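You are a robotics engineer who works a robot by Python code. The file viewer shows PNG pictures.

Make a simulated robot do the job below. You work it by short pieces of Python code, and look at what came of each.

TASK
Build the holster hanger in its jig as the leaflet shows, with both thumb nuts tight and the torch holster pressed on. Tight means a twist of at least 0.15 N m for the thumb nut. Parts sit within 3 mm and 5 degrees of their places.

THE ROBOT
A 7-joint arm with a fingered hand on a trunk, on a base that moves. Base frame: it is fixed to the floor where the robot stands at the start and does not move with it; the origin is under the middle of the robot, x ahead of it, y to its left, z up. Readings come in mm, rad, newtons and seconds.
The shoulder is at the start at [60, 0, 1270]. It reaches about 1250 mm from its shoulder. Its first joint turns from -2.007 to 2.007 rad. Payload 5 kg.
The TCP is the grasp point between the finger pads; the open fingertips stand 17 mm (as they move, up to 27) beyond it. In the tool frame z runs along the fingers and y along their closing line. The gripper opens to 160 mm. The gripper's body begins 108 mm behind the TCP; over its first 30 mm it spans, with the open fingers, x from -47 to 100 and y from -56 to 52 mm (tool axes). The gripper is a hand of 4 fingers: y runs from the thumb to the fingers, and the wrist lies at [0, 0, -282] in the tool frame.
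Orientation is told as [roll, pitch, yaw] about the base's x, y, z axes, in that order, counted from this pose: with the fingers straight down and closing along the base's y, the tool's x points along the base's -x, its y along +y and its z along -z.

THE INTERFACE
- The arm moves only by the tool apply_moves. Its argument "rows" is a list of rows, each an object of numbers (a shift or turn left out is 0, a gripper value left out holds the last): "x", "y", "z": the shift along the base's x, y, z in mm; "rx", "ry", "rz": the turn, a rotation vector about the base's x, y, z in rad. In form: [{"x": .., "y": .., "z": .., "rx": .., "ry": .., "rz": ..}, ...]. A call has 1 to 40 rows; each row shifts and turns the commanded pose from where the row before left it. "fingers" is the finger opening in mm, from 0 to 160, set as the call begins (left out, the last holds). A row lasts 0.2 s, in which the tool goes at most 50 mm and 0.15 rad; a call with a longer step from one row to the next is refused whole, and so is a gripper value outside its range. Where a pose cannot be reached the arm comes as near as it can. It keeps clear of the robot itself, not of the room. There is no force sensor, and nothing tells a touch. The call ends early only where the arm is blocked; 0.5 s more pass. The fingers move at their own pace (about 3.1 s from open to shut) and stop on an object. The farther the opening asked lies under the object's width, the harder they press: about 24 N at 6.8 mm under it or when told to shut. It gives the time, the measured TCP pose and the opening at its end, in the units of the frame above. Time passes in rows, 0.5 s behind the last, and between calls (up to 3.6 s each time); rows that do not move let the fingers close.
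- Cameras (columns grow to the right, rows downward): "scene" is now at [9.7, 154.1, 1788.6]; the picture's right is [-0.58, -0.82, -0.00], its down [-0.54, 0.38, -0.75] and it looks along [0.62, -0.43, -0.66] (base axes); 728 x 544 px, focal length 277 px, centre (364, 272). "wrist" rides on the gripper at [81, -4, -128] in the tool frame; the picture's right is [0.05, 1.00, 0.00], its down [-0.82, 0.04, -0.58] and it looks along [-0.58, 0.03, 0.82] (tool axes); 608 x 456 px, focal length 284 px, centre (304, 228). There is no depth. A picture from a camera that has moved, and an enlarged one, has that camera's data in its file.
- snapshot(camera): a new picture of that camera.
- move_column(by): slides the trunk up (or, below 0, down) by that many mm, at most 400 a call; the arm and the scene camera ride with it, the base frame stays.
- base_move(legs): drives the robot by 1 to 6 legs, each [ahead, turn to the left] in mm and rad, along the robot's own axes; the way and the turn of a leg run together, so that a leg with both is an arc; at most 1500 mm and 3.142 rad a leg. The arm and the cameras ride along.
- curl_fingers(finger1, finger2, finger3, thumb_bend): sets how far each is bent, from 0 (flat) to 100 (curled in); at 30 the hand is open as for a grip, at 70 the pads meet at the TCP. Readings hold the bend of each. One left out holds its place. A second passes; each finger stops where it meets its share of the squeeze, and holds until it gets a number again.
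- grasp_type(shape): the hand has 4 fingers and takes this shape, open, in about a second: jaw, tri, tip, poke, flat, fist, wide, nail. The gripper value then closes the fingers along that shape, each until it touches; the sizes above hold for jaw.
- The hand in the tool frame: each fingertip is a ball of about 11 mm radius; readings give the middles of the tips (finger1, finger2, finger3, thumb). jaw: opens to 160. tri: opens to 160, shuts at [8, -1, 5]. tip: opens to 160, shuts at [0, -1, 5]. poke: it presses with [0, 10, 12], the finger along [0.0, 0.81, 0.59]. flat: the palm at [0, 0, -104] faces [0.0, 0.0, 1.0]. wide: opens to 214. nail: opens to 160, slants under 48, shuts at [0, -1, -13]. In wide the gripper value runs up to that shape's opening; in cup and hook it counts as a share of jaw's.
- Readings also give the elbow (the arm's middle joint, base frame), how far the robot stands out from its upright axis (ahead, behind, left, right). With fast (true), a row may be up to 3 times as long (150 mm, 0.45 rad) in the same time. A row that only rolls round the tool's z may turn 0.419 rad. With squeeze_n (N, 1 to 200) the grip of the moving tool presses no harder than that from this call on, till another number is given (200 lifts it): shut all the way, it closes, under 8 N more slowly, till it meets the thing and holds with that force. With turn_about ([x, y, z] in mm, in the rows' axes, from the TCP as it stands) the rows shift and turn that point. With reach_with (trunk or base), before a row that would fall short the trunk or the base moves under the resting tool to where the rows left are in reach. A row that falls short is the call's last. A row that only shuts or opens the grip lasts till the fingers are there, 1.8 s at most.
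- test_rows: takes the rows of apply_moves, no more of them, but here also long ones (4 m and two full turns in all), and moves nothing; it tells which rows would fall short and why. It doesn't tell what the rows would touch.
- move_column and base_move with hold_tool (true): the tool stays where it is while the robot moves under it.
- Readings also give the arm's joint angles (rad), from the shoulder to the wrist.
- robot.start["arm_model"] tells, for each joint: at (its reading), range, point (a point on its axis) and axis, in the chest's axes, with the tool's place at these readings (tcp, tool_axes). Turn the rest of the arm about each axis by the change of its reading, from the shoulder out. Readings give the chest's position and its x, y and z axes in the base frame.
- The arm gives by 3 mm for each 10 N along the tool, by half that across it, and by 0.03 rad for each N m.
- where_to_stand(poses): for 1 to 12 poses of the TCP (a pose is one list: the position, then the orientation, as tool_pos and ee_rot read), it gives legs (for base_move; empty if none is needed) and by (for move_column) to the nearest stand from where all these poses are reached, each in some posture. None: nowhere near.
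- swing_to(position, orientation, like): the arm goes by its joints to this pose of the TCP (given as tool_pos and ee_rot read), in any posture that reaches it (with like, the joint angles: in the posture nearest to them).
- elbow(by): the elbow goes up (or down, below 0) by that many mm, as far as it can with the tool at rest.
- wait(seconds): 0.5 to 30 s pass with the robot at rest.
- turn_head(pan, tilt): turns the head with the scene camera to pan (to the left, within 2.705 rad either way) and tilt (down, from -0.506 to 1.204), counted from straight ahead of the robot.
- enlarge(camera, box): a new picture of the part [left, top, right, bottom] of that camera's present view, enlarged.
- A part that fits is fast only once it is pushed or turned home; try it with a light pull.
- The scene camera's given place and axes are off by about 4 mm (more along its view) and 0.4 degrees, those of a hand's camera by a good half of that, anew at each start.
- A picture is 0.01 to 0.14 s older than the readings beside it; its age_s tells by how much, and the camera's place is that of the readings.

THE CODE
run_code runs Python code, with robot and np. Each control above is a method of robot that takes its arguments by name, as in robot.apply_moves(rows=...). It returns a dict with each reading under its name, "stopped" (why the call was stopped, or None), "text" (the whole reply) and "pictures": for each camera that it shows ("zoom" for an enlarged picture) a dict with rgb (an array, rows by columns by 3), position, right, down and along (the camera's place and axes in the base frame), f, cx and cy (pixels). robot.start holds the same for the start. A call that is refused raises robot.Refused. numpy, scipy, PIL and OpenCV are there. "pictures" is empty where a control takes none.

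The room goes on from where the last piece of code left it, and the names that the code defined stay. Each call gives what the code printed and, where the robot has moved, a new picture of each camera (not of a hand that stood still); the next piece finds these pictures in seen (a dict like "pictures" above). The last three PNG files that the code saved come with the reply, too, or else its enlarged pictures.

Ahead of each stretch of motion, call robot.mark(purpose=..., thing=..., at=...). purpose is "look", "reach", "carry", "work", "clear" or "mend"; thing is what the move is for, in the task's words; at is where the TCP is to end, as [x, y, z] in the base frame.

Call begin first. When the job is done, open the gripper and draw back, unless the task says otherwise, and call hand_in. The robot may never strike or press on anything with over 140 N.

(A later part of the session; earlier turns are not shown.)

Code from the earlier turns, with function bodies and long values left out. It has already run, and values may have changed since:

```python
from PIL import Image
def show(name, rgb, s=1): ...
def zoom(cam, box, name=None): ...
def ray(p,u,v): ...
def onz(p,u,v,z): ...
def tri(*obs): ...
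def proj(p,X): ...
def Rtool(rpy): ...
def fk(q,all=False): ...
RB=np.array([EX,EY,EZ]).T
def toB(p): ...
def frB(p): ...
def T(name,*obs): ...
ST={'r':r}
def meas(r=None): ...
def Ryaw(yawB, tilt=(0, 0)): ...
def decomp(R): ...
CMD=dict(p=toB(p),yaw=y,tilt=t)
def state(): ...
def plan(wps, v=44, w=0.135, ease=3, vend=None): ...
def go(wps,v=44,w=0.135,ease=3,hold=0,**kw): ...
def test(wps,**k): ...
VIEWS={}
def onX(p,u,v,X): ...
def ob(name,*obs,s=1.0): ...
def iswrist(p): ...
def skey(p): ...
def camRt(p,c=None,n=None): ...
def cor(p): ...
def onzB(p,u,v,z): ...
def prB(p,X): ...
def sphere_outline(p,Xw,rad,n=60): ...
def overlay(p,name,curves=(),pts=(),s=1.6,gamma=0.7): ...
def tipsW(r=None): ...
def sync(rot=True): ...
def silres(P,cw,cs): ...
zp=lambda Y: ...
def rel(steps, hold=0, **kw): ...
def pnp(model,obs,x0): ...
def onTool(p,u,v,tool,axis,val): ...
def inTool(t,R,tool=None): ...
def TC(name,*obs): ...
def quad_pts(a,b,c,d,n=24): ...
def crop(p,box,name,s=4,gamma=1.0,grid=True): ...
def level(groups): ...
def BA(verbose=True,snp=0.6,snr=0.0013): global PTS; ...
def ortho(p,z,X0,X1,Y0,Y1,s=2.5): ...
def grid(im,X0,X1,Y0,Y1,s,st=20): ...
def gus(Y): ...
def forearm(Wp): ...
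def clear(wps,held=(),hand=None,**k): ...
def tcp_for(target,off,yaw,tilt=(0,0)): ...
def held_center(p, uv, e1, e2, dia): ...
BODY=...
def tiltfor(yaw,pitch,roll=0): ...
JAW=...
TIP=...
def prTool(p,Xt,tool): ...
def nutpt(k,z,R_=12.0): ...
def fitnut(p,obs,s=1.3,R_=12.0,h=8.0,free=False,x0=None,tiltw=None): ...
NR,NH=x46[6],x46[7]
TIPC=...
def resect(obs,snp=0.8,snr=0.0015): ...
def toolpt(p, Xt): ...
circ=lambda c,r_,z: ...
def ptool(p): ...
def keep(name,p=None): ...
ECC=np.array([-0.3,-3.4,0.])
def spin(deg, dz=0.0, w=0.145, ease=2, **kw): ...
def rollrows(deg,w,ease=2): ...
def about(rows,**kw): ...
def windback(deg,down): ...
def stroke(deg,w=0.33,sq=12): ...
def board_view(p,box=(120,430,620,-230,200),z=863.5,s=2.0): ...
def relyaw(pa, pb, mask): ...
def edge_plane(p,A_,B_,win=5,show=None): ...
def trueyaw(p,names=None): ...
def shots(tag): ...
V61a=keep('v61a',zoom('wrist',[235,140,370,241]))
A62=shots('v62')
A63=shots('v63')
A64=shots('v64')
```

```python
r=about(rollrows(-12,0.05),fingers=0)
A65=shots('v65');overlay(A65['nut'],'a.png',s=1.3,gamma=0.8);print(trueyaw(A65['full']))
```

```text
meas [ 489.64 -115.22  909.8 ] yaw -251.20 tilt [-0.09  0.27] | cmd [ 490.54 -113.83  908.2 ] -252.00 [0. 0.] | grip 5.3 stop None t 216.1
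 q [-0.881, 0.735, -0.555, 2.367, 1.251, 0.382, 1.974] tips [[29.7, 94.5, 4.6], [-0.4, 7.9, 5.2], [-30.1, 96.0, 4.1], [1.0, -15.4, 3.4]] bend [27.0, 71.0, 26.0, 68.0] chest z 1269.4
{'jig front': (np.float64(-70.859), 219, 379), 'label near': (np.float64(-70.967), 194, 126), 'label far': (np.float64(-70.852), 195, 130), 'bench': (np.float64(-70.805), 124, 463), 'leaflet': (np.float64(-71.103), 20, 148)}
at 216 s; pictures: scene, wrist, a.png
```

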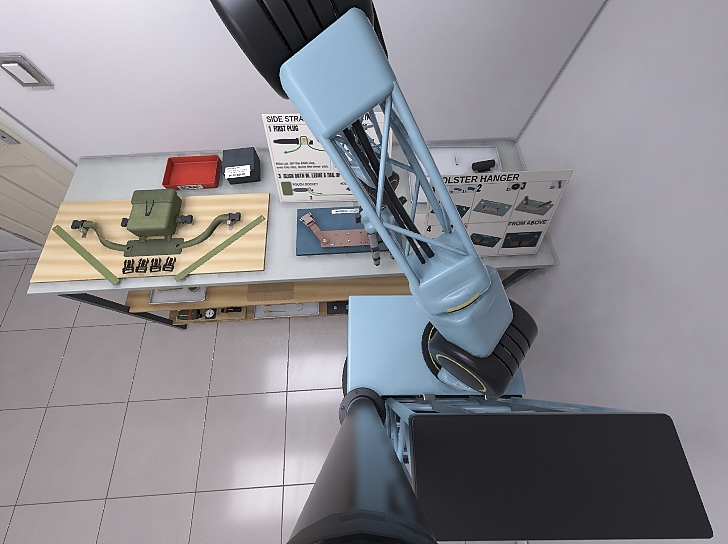

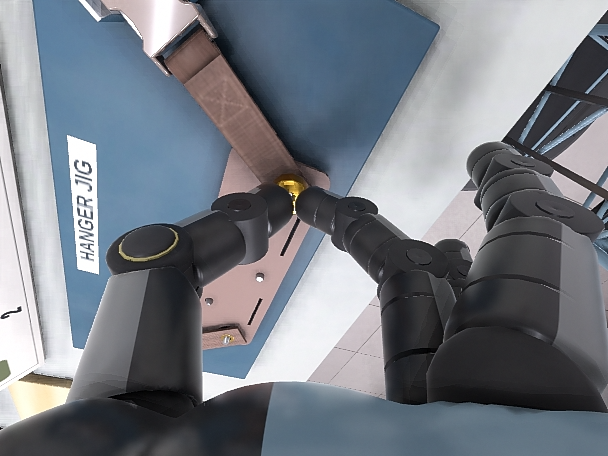

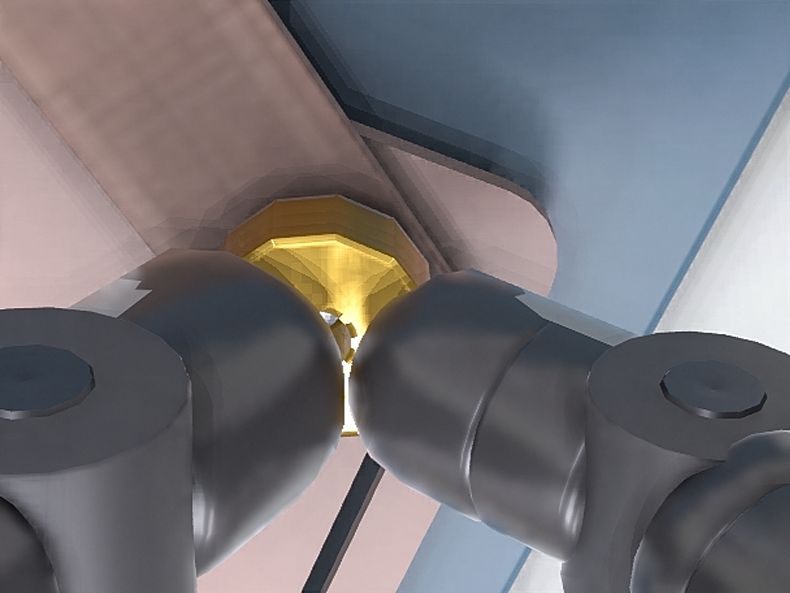

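```python
sc=robot.snapshot(camera='scene')['pictures']['scene']
Image.fromarray(sc['rgb']).resize((1456,1088),Image.BICUBIC).save('a.png')
print(prB(sc,[901,-359,864]),prB(sc,[716,-588,890]),prB(sc,[494,56,886]))
u,v=prB(sc,[901,-359,864])
z=zoom('scene',[u-60,v-45,u+60,v+45],'b.png')
w=robot.snapshot(camera='wrist')['pictures']['wrist']
Image.fromarray(w['rgb']).resize((1216,912),Image.BICUBIC).save('c.png')
print(list(VIEWS.keys()))
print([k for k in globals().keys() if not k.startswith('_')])
```

```text
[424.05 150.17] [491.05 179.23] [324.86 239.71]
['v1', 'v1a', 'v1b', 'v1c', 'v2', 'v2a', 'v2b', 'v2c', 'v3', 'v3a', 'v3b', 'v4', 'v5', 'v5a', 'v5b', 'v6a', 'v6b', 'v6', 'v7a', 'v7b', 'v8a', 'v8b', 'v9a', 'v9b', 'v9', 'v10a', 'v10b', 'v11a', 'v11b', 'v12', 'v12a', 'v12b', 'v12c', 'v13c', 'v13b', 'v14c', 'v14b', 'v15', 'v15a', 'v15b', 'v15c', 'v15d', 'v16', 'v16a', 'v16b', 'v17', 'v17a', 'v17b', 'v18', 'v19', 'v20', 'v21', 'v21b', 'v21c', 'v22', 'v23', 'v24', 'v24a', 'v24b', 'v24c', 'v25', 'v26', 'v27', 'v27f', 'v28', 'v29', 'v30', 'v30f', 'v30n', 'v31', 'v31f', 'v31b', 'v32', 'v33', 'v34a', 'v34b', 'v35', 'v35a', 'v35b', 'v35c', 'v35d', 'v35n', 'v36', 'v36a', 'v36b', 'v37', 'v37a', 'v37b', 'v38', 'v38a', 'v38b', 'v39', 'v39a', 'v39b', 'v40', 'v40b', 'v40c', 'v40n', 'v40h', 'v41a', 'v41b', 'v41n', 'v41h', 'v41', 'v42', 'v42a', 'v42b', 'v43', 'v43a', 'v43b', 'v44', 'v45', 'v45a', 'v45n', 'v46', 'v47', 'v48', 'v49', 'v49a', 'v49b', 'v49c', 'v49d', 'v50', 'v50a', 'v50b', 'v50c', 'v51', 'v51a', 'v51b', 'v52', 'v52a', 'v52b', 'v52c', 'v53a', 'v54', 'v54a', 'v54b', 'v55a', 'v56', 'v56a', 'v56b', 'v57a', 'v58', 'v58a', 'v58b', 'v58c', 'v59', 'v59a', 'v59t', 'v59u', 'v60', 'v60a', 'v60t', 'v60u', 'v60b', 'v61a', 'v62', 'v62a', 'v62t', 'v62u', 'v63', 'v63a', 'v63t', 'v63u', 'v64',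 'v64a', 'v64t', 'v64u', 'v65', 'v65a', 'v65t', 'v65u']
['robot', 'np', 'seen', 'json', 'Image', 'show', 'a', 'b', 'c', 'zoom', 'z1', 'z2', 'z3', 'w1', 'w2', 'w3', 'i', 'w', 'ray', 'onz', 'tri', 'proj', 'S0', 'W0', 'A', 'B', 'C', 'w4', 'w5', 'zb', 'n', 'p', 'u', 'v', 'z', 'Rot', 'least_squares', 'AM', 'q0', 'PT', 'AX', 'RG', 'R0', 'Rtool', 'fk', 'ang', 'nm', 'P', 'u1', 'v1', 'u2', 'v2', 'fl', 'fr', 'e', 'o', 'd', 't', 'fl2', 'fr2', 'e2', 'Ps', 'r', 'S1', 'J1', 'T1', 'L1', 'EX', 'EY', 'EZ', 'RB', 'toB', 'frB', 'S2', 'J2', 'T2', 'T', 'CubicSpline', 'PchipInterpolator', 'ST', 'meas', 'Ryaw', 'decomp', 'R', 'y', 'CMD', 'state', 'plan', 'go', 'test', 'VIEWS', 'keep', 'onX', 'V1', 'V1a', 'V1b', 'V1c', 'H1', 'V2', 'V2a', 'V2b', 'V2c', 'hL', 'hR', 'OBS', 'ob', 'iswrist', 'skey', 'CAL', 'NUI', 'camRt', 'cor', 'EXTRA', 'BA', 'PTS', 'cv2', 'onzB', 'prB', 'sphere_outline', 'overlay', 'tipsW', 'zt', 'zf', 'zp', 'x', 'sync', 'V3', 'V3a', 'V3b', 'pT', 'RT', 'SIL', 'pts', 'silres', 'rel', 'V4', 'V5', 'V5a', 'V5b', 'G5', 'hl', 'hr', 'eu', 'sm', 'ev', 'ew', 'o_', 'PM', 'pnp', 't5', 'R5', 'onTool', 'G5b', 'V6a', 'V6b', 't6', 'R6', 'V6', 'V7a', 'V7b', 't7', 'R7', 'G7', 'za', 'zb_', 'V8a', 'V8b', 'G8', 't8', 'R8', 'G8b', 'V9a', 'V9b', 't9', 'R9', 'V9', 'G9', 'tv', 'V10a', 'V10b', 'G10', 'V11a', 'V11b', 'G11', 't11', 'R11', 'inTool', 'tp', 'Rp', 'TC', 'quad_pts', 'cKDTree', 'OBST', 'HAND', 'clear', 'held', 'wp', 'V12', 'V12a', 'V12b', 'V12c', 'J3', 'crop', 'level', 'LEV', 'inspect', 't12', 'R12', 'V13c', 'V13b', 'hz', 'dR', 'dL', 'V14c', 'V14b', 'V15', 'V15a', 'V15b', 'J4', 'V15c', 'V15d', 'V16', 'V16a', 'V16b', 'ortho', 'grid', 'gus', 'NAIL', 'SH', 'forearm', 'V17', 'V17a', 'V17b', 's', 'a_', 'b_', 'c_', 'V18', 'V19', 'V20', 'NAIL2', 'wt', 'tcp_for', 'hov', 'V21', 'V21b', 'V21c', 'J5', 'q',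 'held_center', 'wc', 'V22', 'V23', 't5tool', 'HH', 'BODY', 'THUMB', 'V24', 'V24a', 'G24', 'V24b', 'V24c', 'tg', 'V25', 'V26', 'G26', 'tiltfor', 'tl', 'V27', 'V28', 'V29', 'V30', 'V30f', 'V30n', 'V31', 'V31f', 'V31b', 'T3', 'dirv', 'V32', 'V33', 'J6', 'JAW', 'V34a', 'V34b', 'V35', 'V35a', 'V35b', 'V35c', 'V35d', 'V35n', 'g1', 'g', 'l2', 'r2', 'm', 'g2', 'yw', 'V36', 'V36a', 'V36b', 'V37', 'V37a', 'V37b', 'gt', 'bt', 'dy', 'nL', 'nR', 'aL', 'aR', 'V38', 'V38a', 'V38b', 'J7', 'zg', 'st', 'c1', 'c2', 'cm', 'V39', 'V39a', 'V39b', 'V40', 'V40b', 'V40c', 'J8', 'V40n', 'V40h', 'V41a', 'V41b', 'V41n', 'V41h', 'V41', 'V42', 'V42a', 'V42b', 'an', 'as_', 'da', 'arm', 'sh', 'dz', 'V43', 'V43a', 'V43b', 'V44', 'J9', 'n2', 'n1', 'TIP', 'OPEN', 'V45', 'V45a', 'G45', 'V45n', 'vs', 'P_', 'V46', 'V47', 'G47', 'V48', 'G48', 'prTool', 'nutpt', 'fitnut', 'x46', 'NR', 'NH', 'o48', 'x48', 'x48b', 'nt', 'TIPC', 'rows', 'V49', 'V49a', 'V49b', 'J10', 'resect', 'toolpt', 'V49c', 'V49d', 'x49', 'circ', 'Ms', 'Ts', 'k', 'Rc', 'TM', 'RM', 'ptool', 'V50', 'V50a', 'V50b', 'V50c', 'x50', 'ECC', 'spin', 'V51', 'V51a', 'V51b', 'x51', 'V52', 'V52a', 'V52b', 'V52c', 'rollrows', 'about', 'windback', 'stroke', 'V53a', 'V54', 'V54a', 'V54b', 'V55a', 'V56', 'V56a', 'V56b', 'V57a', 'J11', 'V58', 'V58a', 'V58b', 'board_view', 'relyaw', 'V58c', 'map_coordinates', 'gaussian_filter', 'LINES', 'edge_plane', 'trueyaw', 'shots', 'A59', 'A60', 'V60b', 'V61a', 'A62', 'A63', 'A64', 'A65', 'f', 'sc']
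at 216 s; pictures: a.png, b.png, c.png
```

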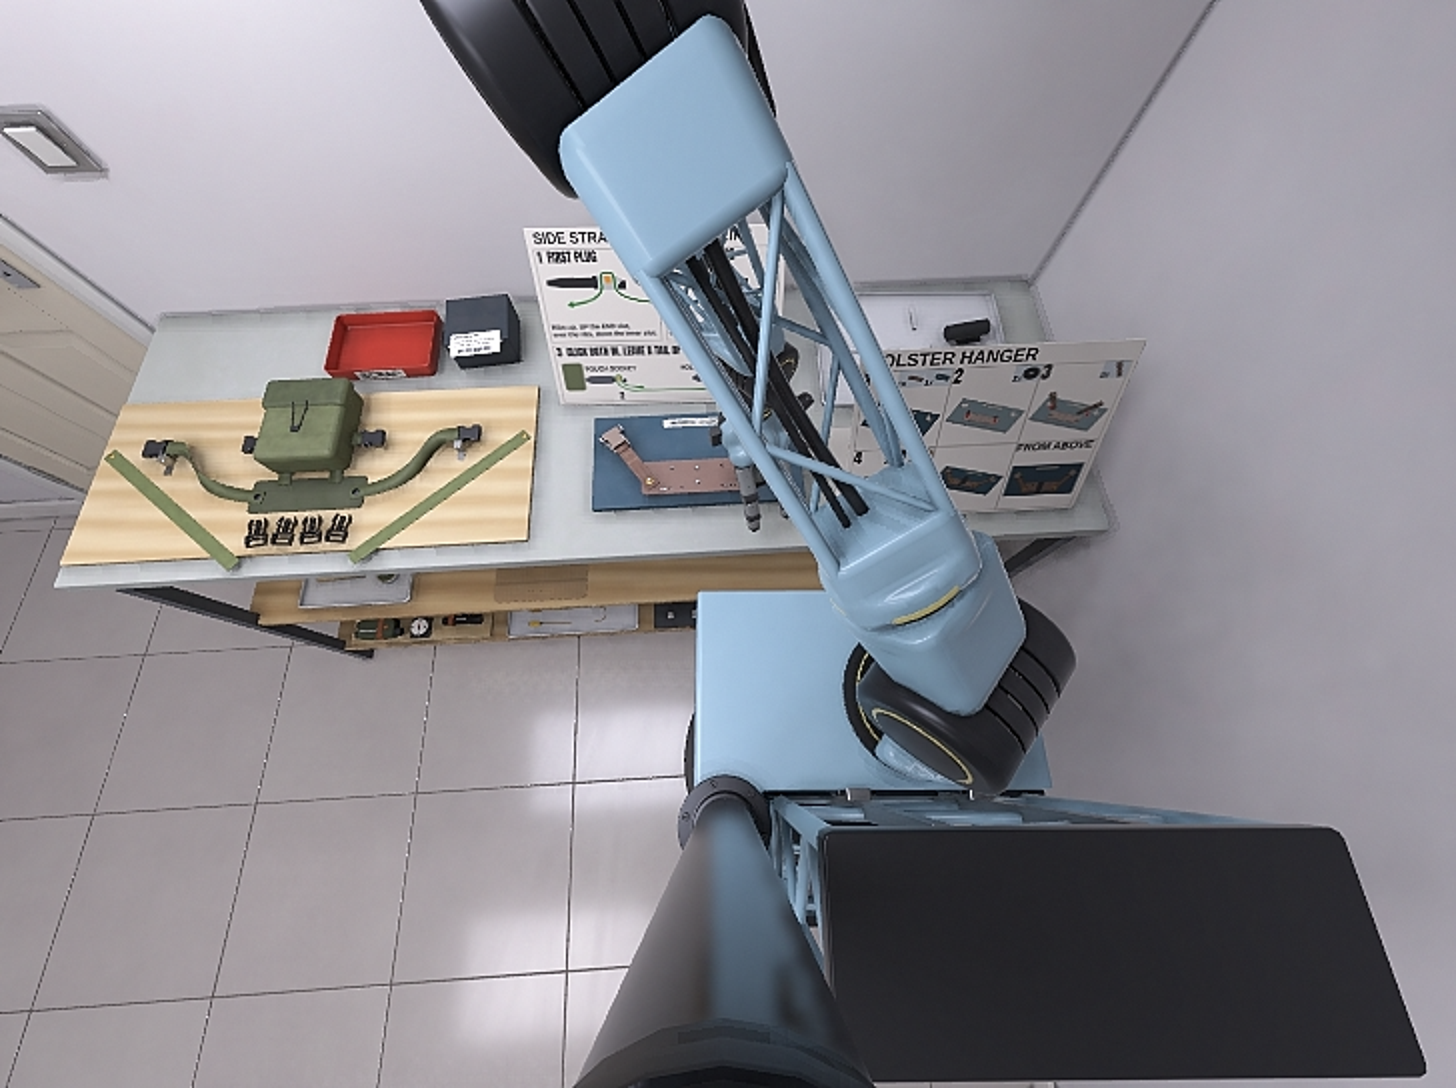

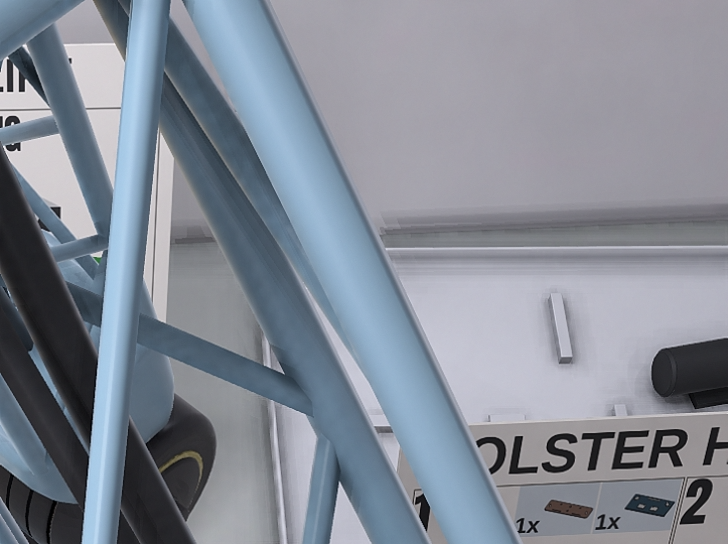

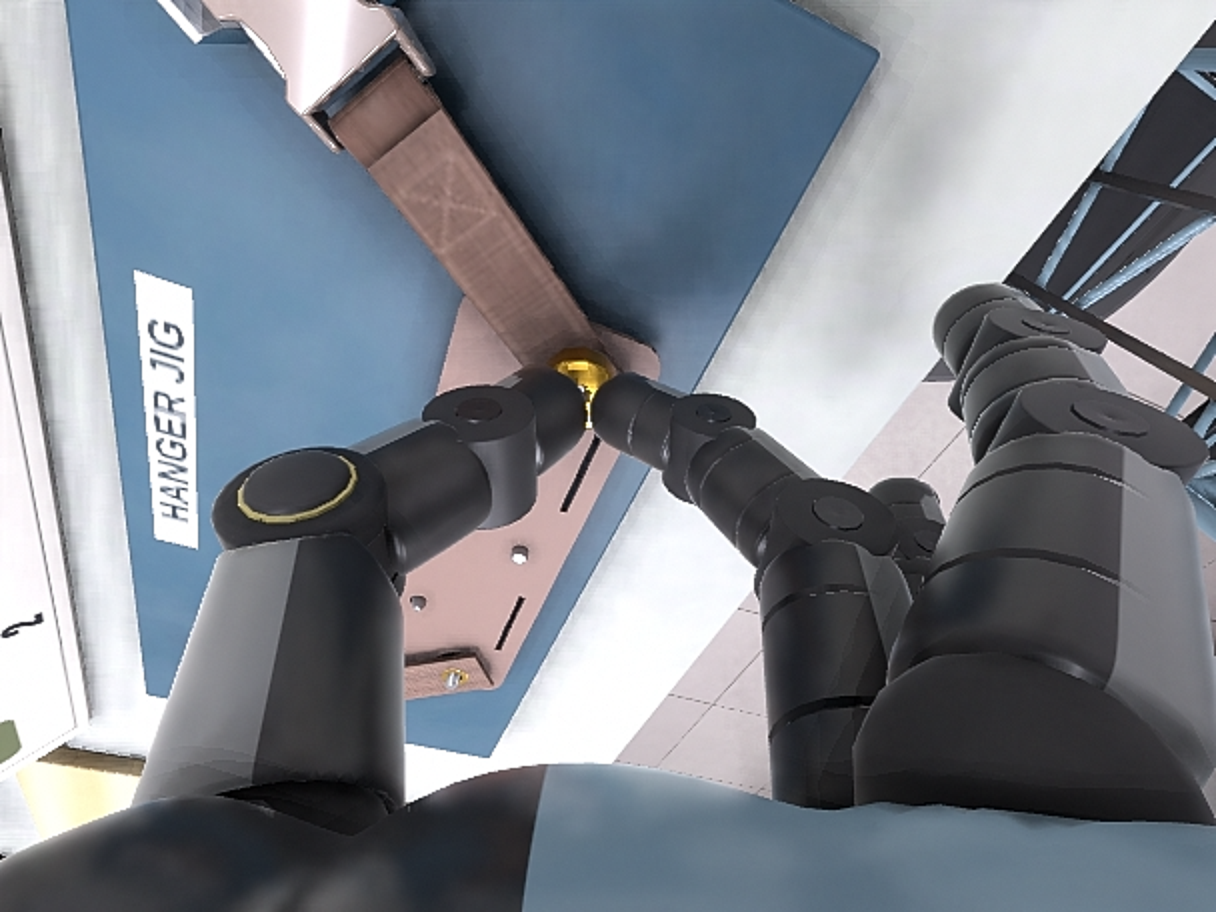

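```python
for nme in ['v45n','v45','v44']:
    p=VIEWS[nme];print(nme,p['rgb'].shape,toB(p['position']),prB(p,[901,-359,864]))
overlay(VIEWS['v45n'],'a.png',pts=[prB(VIEWS['v45n'],[901,-359,864])],s=1.6)
overlay(VIEWS['v45'],'b.png',pts=[prB(VIEWS['v45'],[901,-359,864])],s=2)
overlay(VIEWS['v41n'],'c.png',pts=[prB(VIEWS['v41n'],[901,-359,864])],s=1.6)
print('TIP',TIP);print('TIPC',TIPC);print('BODY',BODY);print('JAW',JAW)
print(ECC,NR,NH)
```

```text
v45n (456, 608, 3) [ 809.48 -395.23 1032.7 ] [287.17 271.58]
v45 (456, 608, 3) [ 809.48 -395.23 1032.7 ] [197.69 170.26]
v44 (456, 608, 3) [ 468.53 -120.31 1148.2 ] [186.15 344.85]
TIP [((81, -4, -128), 22), ((0, 0, -190), 40), ((0, 0, -240), 48), ((0, 0, -282), 58), ((-59, -6, -140), 6), ((-59, -6, -160), 6), ((-59, 6, -140), 6), ((-59, 6, -160), 6), ((-27, -33, -120), 22), ((-27, -33, -145), 22), ((-27, 33, -120), 22), ((-27, 33, -145), 22), ((27, -33, -120), 22), ((27, -33, -145), 22), ((27, 33, -120), 22), ((27, 33, -145), 22), ((-30, 124, -14), 12), ((-30, 100, 2), 12), ((-30, 108, -35), 14), ((-30, 80, -68), 15), ((-30, 45, -100), 16), ((30, 124, -14), 12), ((30, 100, 2), 12), ((30, 108, -35), 14), ((30, 80, -68), 15), ((30, 45, -100), 16), ((0, 30, 8), 13), ((0, 45, -13), 14), ((0, 60, -55), 15), ((0, 45, -100), 16), ((0, -31, 6), 15), ((0, -45, -17), 16), ((0, -62, -58), 19), ((0, -45, -100), 20)]
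TIPC [((81, -4, -128), 22), ((0, 0, -190), 40), ((0, 0, -240), 48), ((0, 0, -282), 58), ((-59, -6, -140), 6), ((-59, -6, -160), 6), ((-59, 6, -140), 6), ((-59, 6, -160), 6), ((-27, -33, -120), 22), ((-27, -33, -145), 22), ((-27, 33, -120), 22), ((-27, 33, -145), 22), ((27, -33, -120), 22), ((27, -33, -145), 22), ((27, 33, -120), 22), ((27, 33, -145), 22), ((-30, 100, 2), 12), ((-30, 110, -5), 12), ((-30, 95, -25), 14), ((-30, 78, -65), 15), ((-30, 45, -100), 16), ((30, 100, 2), 12), ((30, 110, -5), 12), ((30, 95, -25), 14), ((30, 78, -65), 15), ((30, 45, -100), 16), ((0, 12, 8), 13), ((0, 35, -10), 14), ((0, 55, -55), 15), ((0, 45, -100), 16), ((0, -14, 6), 15), ((0, -35, -15), 16), ((0, -56, -58), 19), ((0, -45, -100), 20), ((0, -2, 22), 13)]
BODY [((81, -4, -128), 22), ((0, 0, -190), 40), ((0, 0, -240), 48), ((0, 0, -282), 58), ((-59, -6, -140), 6), ((-59, -6, -160), 6), ((-59, 6, -140), 6), ((-59, 6, -160), 6), ((-27, -33, -120), 22), ((-27, -33, -145), 22), ((-27, 33, -120), 22), ((-27, 33, -145), 22), ((27, -33, -120), 22), ((27, -33, -145), 22), ((27, 33, -120), 22), ((27, 33, -145), 22)]
JAW [((81, -4, -128), 22), ((0, 0, -190), 40), ((0, 0, -240), 48), ((0, 0, -282), 58), ((-59, -6, -140), 6), ((-59, -6, -160), 6), ((-59, 6, -140), 6), ((-59, 6, -160), 6), ((-27, -33, -120), 22), ((-27, -33, -145), 22), ((-27, 33, -120), 22), ((-27, 33, -145), 22), ((27, -33, -120), 22), ((27, -33, -145), 22), ((27, 33, -120), 22), ((27, 33, -145), 22), ((-30, 25, 8), 13), ((-30, 45, -13), 14), ((-30, 58, -55), 15), ((-30, 45, -100), 16), ((0, 25, 8), 13), ((0, 45, -13), 14), ((0, 58, -55), 15), ((0, 45, -100), 16), ((30, 25, 8), 13), ((30, 45, -13), 14), ((30, 58, -55), 15), ((30, 45, -100), 16), ((0, -27, 6), 15), ((0, -42, -17), 16), ((0, -60, -58), 19), ((0, -45, -100), 20)]
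[-0.3 -3.4  0. ] 11.89166185239521 9.02252325022083
at 216 s; pictures: a.png, b.png, c.png
```

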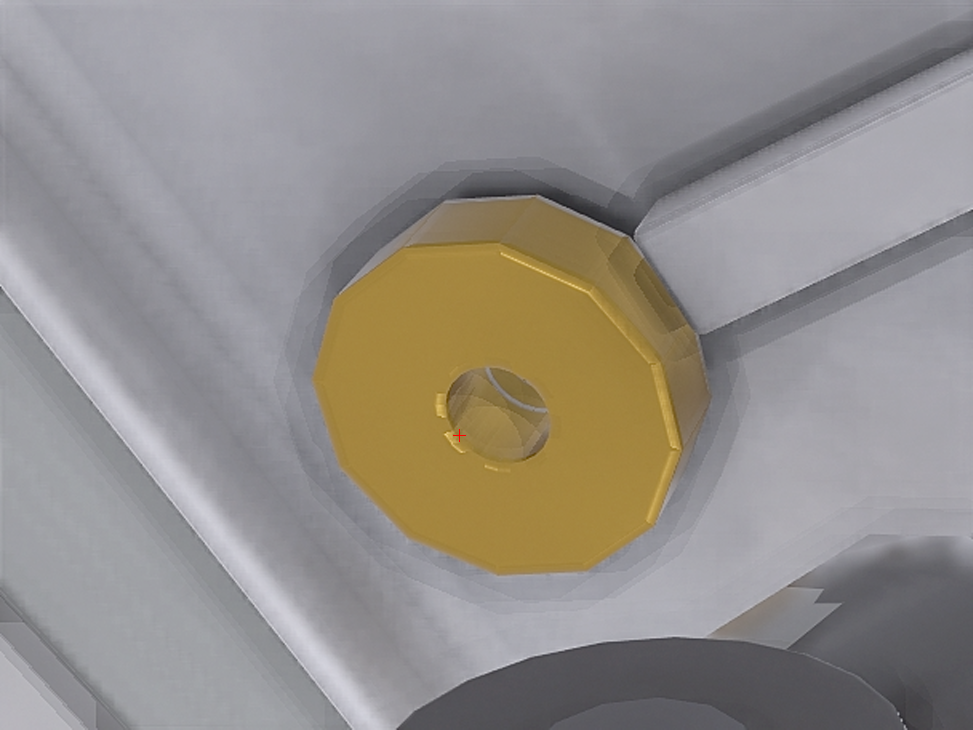

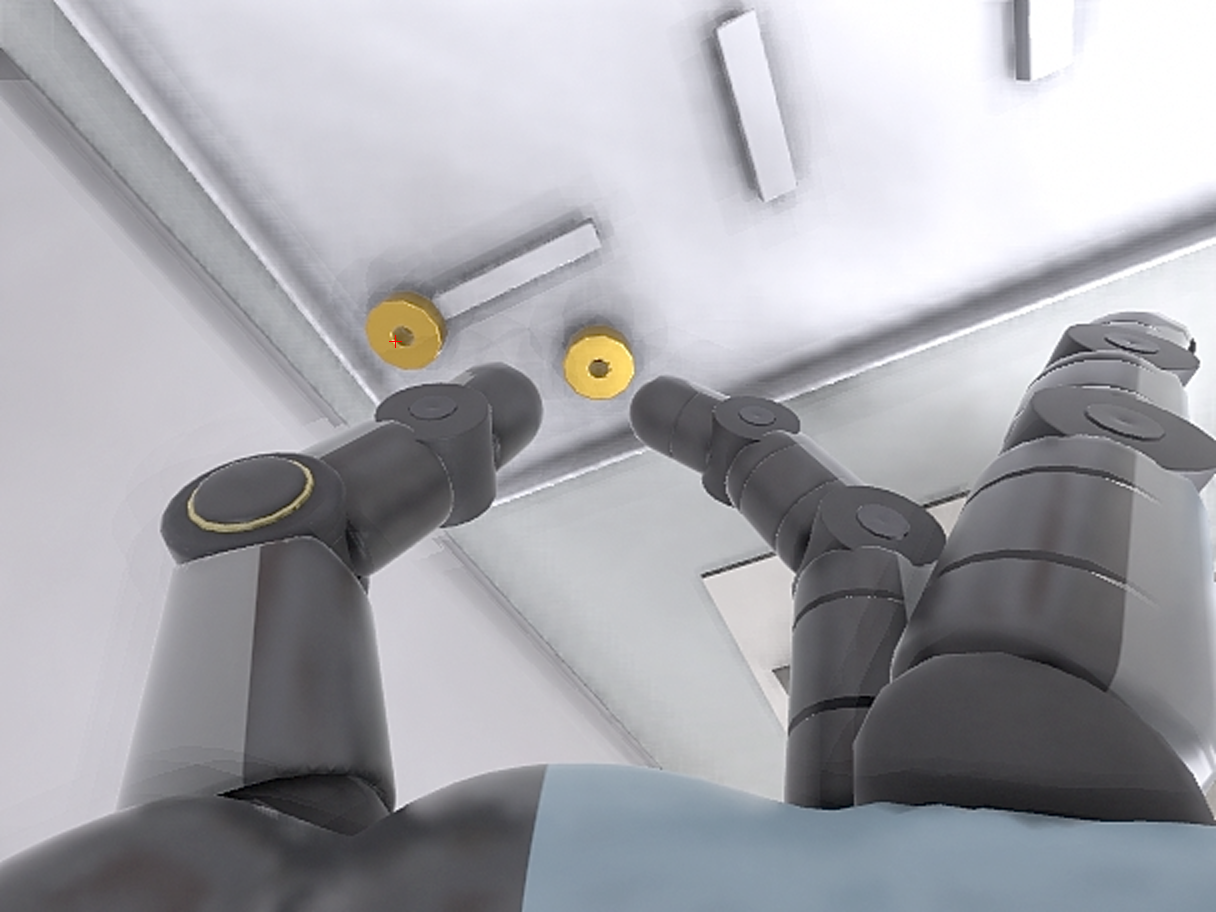

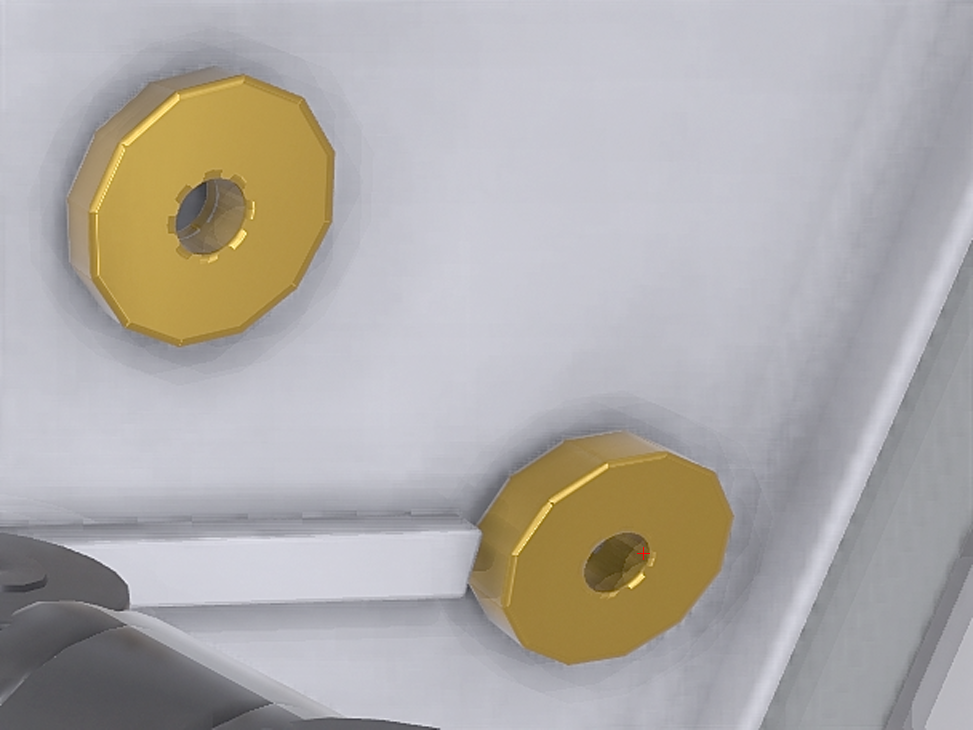

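```python
p=VIEWS['v45n'];n1a=onzB(p,499/1.6,414/1.6,864);p=VIEWS['v41n'];n1b=onzB(p,617/1.6,564/1.6,864);print(n1a,n1b)
p=VIEWS['v45']
for u,v in [(100,180),(200,280),(330,420),(450,545),(560,655)]: print('bench back edge',onzB(p,u/2,v/2,850))
for u,v in [(60,10),(200,180),(330,350)]: print('far rim',onzB(p,u/2,v/2,864))
for u,v in [(520,495),(620,455),(900,350),(1200,240)]: print('left rim',onzB(p,u/2,v/2,864))
tl=tiltfor(0,9);print(tl, RB.T@Ryaw(0,tl)@[0,0,-282])
tl2=tiltfor(0,-9);print(tl2, RB.T@Ryaw(0,tl2)@[0,0,-282])
```

```text
[ 897.75 -358.96  864.  ] [ 898.51 -360.01  864.  ]
bench back edge [ 953.32 -435.57  850.  ]
bench back edge [ 951.5  -401.48  850.  ]
bench back edge [ 951.58 -341.83  850.  ]
bench back edge [ 950.13 -268.03  850.  ]
bench back edge [ 946.3  -176.78  850.  ]
far rim [ 917.27 -460.55  864.  ]
far rim [ 918.  -420.1  864. ]
far rim [ 921.87 -366.    864.  ]
left rim [ 899.55 -287.03  864.  ]
left rim [ 857.11 -286.35  864.  ]
left rim [ 758.32 -282.29  864.  ]
left rim [ 674.84 -278.06  864.  ]
[ 0. -9.] [-44.11   0.   278.53]
[0. 9.] [ 44.11  -0.   278.53]
at 216 s; pictures: none, as the robot has not moved
```

```python
p=VIEWS['v45n']
cs=[(500,243),(592,290),(655,365),(678,448),(655,522),(587,570),(500,573),(410,535),(340,465),(314,378),(334,298),(405,245)]
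Q=np.array([onzB(p,u/1.6,v/1.6,864) for u,v in cs]);c=Q.mean(0);print(c,np.linalg.norm(Q-c,axis=1))
a=np.degrees(np.arctan2(*(Q-c)[:,1::-1].T));print(a,a%30)
N1=np.array([898.3,-359.5,864.]);yw=0
for yw in [0,10,-10]:
    tl=tiltfor(yw,9)
    g=tcp_for(N1-[0,0,3.2],[-0.3,-3.4,19],yw,tl);print(g)
    wp=[(491,-114,950,-240),(530,-125,1030,-185),(620,-160,1055,-125),(700,-285,1055,-70,0,-3),(830,-350,990,yw-18,tl[0],tl[1]),(g[0]-4,g[1],g[2]+26,yw,tl[0],tl[1])]
    clear(wp,hand=TIP)
    clear(wp+[(g[0],g[1],g[2],yw,tl[0],tl[1])],hand=TIP)
print(ST['r']['fingertips'])
```

```text
[ 897.8  -358.97  864.  ] [11.89 11.54 11.48 11.72 11.91 11.98 11.83 11.73 11.9  11.83 11.97 12.03]
[-129.32 -159.56  170.28  141.07  112.04   81.     51.76   21.16   -9.37
  -39.45  -68.9   -99.89] [20.68 20.44 20.28 21.07 22.04 21.   21.76 21.16 20.63 20.55 21.1  20.11]
[ 895.03 -356.1   879.52]
35 rows {'hanger leaflet': (9, [547.0, -130.0, 1039.0, -171.0], (-30, 124, -14)), 'strap leaflet': (4, [721.0, -301.0, 1052.0, -60.0], (30, 124, -14)), 'back wall': (15, [891.0, -356.0, 906.0, 0.0], (-59, -6, -140)), 'side wall': (335, [891.0, -356.0, 906.0, 0.0], (0, -62, -58))}
36 rows {'hanger leaflet': (9, [546.0, -130.0, 1038.0, -172.0], (-30, 124, -14)), 'strap leaflet': (4, [718.0, -300.0, 1052.0, -61.0], (30, 124, -14)), 'back wall': (11, [895.0, -356.0, 880.0, 0.0], (-59, -6, -140)), 'side wall': (335, [894.0, -356.0, 887.0, 0.0], (0, -62, -58))}
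[ 894.49 -356.72  879.52]
37 rows {'hanger leaflet': (9, [544.0, -129.0, 1038.0, -173.0], (-30, 124, -14)), 'strap leaflet': (1, [732.0, -309.0, 1049.0, -52.0], (30, 124, -14)), 'back wall': (15, [890.0, -357.0, 906.0, 10.0], (-59, -6, -140)), 'side wall': (334, [887.0, -356.0, 912.0, 9.0], (0, -62, -58))}
37 rows {'hanger leaflet': (9, [542.0, -128.0, 1037.0, -175.0], (-30, 124, -14)), 'strap leaflet': (1, [741.0, -315.0, 1045.0, -48.0], (30, 124, -14)), 'back wall': (11, [894.0, -357.0, 880.0, 10.0], (-59, -6, -140)), 'side wall': (334, [894.0, -357.0, 887.0, 10.0], (0, -62, -58))}
[ 895.67 -355.58  879.52]
34 rows {'hanger leaflet': (9, [545.0, -130.0, 1038.0, -172.0], (-30, 124, -14)), 'strap leaflet': (6, [711.0, -294.0, 1053.0, -65.0], (30, 124, -14)), 'back wall': (-4, [892.0, -356.0, 906.0, -10.0], (-30, 124, -14)), 'side wall': (338, [892.0, -356.0, 906.0, -10.0], (0, -62, -58))}
35 rows {'hanger leaflet': (9, [545.0, -129.0, 1038.0, -172.0], (-30, 124, -14)), 'strap leaflet': (6, [709.0, -292.0, 1054.0, -66.0], (30, 124, -14)), 'back wall': (-8, [896.0, -356.0, 880.0, -10.0], (-30, 124, -14)), 'side wall': (338, [895.0, -356.0, 887.0, -10.0], (0, -62, -58))}
[[29.7, 94.5, 4.6], [-0.4, 7.9, 5.2], [-30.1, 96.0, 4.1], [1.0, -15.4, 3.4]]
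at 216 s; pictures: none, as the robot has not moved
```

```python
yw=6;tl=tiltfor(yw,9)
g=tcp_for(N1-[0,0,3.2],[-0.3,-3.4,19],yw,tl);print(g,tl)
hov=(g[0]-4,g[1],g[2]+26,yw,tl[0],tl[1])
for wp in [[(492,-112,950,-238),(520,-105,1030,-175),(585,-140,1085,-115),(680,-300,1085,-62,0,-2),(810,-375,1010,yw-20,tl[0],tl[1]*0.9),hov],
           [(492,-112,950,-238),(515,-100,1020,-170),(570,-120,1070,-105),(665,-290,1080,-55,0,-2),(790,-385,1010,yw-18,tl[0],tl[1]*0.9),hov],
           [(492,-112,950,-238),(515,-100,1030,-170),(570,-120,1110,-110),(670,-290,1130,-60,0,-2),(800,-385,1030,yw-18,tl[0],tl[1]*0.9),hov]]:
    clear(wp,hand=TIP);test(wp)
```

```text
[ 894.69 -356.46  879.52] [ 0.94 -8.95]
36 rows {'hanger leaflet': (20, [647.0, -251.0, 1085.0, -78.0], (0, -62, -58)), 'strap leaflet': (29, [733.0, -345.0, 1066.0, -40.0], (30, 124, -14)), 'back wall': (15, [891.0, -356.0, 906.0, 6.0], (-59, -6, -140)), 'side wall': (317, [813.0, -375.0, 1007.0, -13.0], (0, -62, -58))}
36 every row is in reach
fingertips at the last pose, as now bent (base frame): [[885.0, 112.0, 898.0], [955.0, 52.0, 901.0], [935.0, 143.0, 907.0], [966.0, 33.0, 903.0]]
37 rows {'hanger leaflet': (11, [633.0, -239.0, 1079.0, -69.0], (0, -62, -58)), 'strap leaflet': (42, [715.0, -345.0, 1062.0, -35.0], (30, 124, -14)), 'back wall': (15, [891.0, -356.0, 906.0, 6.0], (-59, -6, -140)), 'side wall': (306, [805.0, -384.0, 998.0, -9.0], (0, -62, -58))}
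37 every row is in reach
fingertips at the last pose, as now bent (base frame): [[885.0, 112.0, 897.0], [955.0, 52.0, 901.0], [935.0, 143.0, 907.0], [967.0, 32.0, 903.0]]
37 rows {'hanger leaflet': (34, [504.0, -103.0, 1004.0, -195.0], (30, 124, -14)), 'strap leaflet': (47, [777.0, -380.0, 1053.0, -19.0], (30, 124, -14)), 'back wall': (15, [891.0, -356.0, 906.0, 6.0], (-59, -6, -140)), 'side wall': (307, [818.0, -384.0, 1010.0, -8.0], (0, -62, -58))}
37 every row is in reach
fingertips at the last pose, as now bent (base frame): [[885.0, 112.0, 897.0], [955.0, 52.0, 901.0], [935.0, 143.0, 907.0], [966.0, 32.0, 903.0]]
at 216 s; pictures: scene, wrist
```

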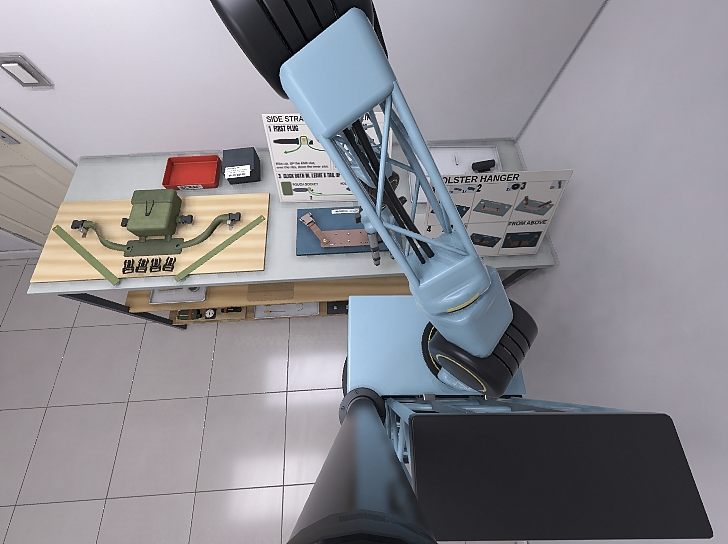

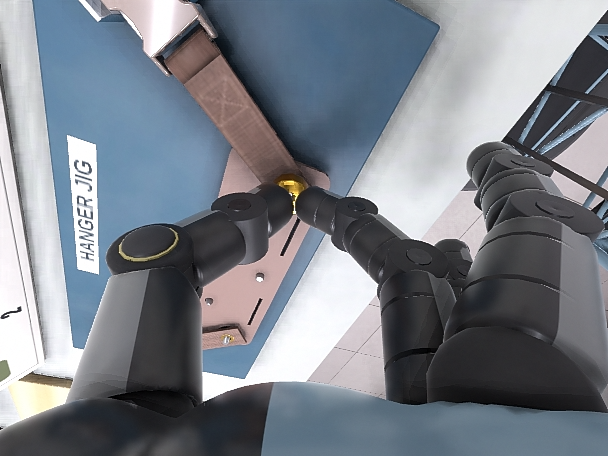

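```python
robot.mark(purpose='clear',thing='right thumb nut',at=list(frB(CMD['p']+[0,0,2])))
L0=keep('v66l');print(trueyaw(L0))
r=rel([(0,0,0),(0,0,1),(0,0,1)],fingers=26)
A66=shots('v66');print(trueyaw(A66['full']))
overlay(A65['nut'],'a.png',s=1.3);overlay(A66['nut'],'b.png',s=1.3);overlay(A66['full'],'c.png',s=2)
```

```text
{'jig front': (np.float64(-70.859), 219, 379), 'label near': (np.float64(-70.958), 193, 126), 'label far': (np.float64(-70.866), 190, 130), 'bench': (np.float64(-70.811), 123, 462), 'leaflet': (np.float64(-71.045), 19, 157)}
meas [ 490.58 -113.89  909.7 ] yaw -251.48 tilt [-0.16  0.31] | cmd [ 490.54 -113.83  910.2 ] -252.00 [0. 0.] | grip 25.0 stop None t 217.6
 q [-0.883, 0.735, -0.557, 2.367, 1.253, 0.382, 1.981] tips [[30.3, 124.8, -14.7], [0.2, 22.9, 7.4], [-30.3, 125.3, -15.2], [0.1, -25.9, 3.9]] bend [1.0, 64.0, 1.0, 64.0] chest z 1269.4
{'jig front': (np.float64(-71.327), 220, 381), 'label near': (np.float64(-71.328), 147, 110), 'label far': (np.float64(-71.292), 169, 121), 'bench': (np.float64(-71.275), 145, 448), 'leaflet': (np.float64(-71.644), 22, 149)}
at 218 s; pictures: scene, wrist, a.png, b.png, c.png
```

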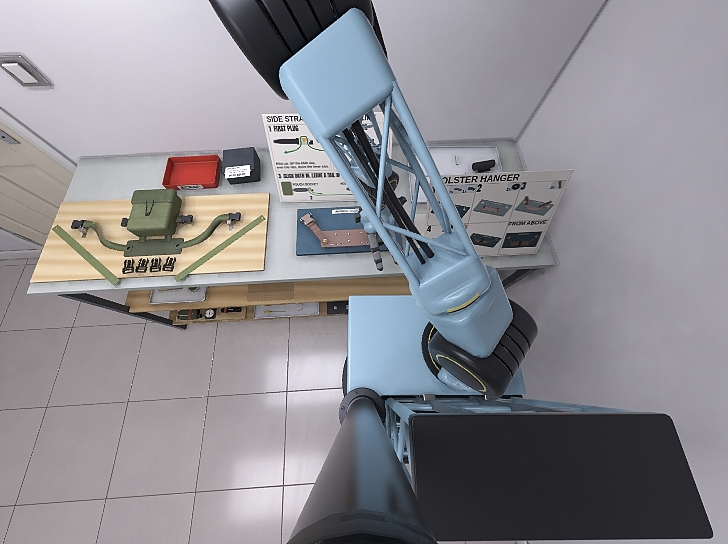

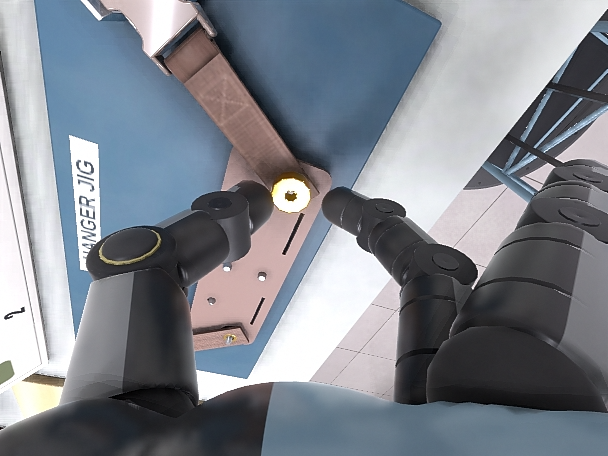

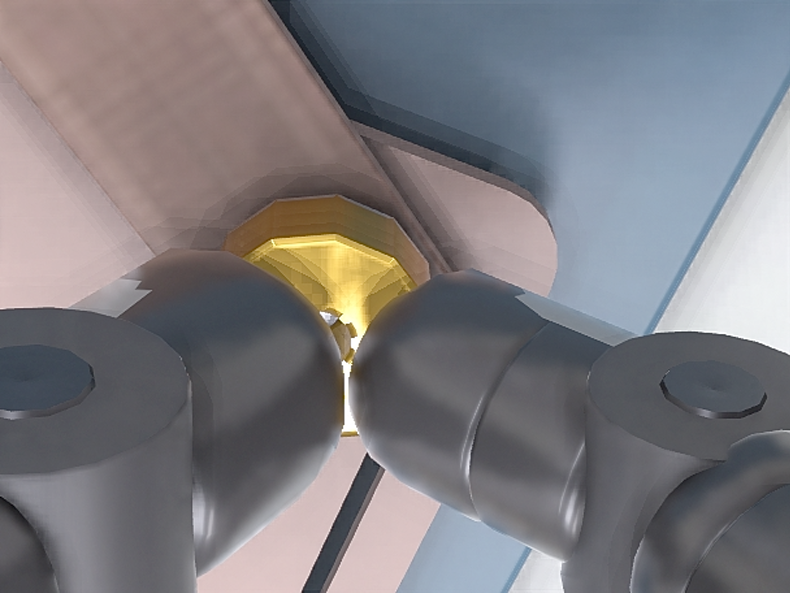

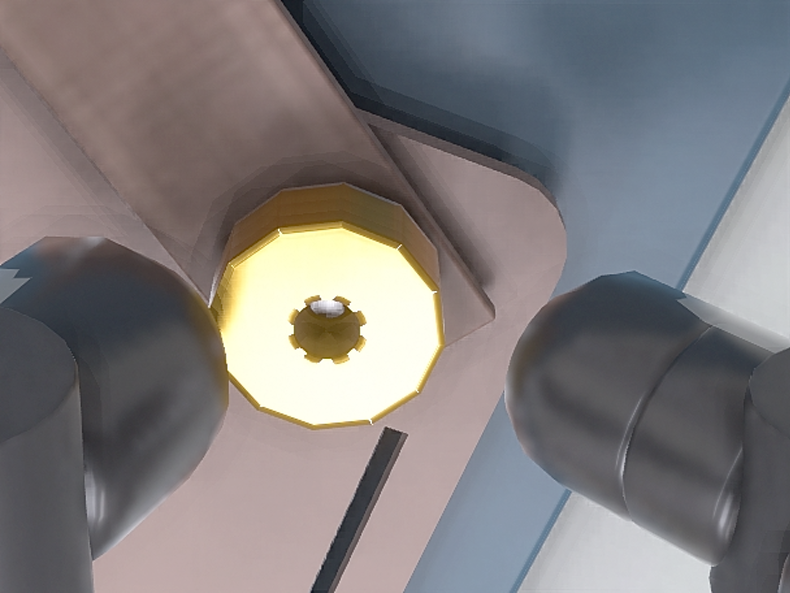

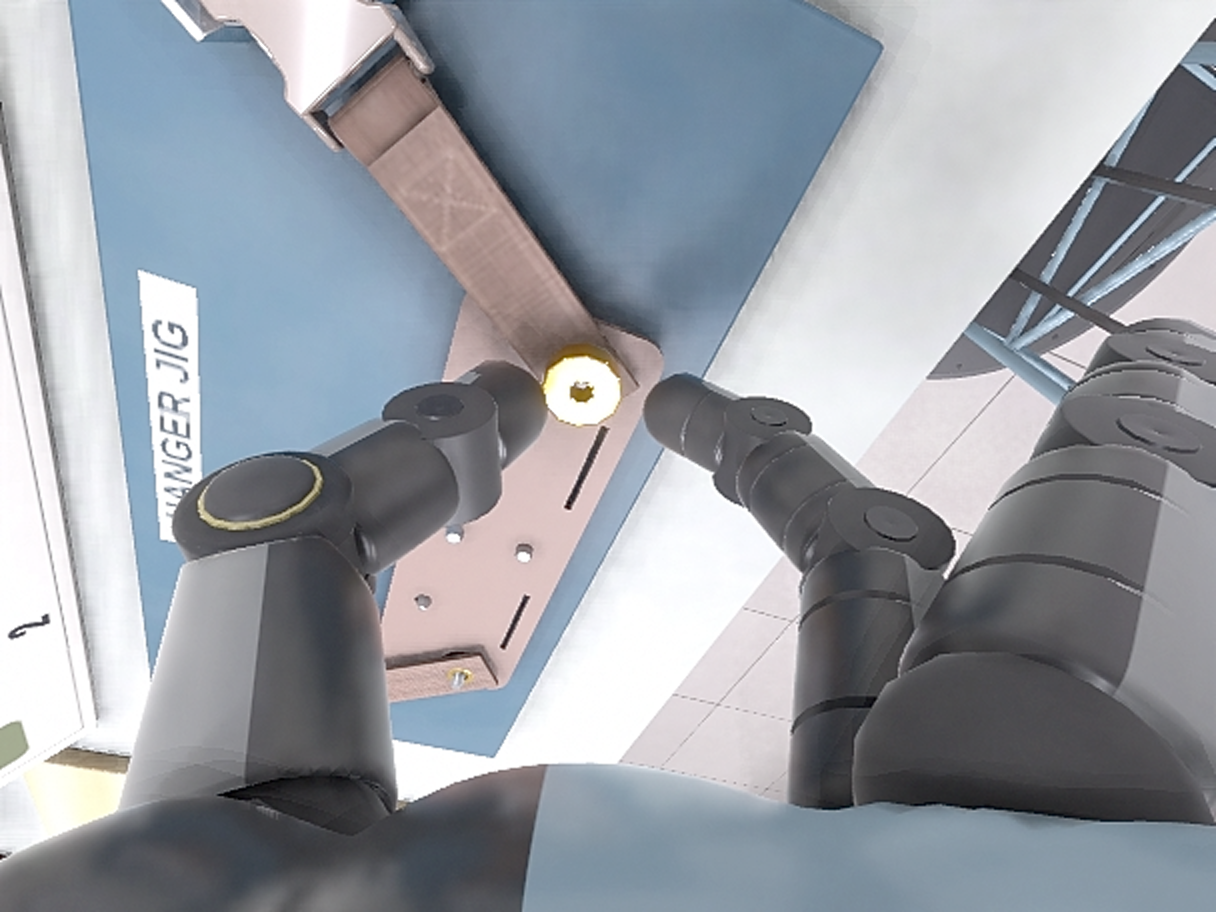

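```python
robot.mark(purpose='reach',thing='second thumb nut',at=list(frB(g)))
hov=(g[0]-5,g[1],g[2]+28,yw,tl[0],tl[1])
wp=[(492,-112,950,-238),(515,-100,1030,-170),(570,-120,1110,-110),(670,-290,1130,-60,0,-2),(800,-385,1030,yw-18,tl[0],tl[1]*0.9),hov]
r=go(wp,fingers=26)
V67=keep('v67');u,v=prB(V67,N1);print(u,v)
V67a=keep('v67a',zoom('wrist',[u-60,v-45,u+60,v+45]))
overlay(V67a,'a.png',pts=[prB(V67a,N1)],s=1.6);overlay(V67,'b.png',s=2)
```

```text
meas [ 889.04 -357.44  906.5 ] yaw 6.49 tilt [ 1.26 -9.08] | cmd [ 889.69 -356.46  907.52] 6.00 [ 0.94 -8.95] | grip 24.9 stop None t 225.5
 q [0.105, 0.995, 0.037, 1.436, 0.019, 0.557, -1.843] tips [[30.3, 124.8, -14.7], [0.2, 22.9, 7.4], [-30.3, 125.3, -15.2], [0.1, -25.9, 3.9]] bend [1.0, 64.0, 1.0, 64.0] chest z 1269.6
295.689257063069 180.42651519521576
at 226 s; pictures: scene, wrist, a.png, b.png
```

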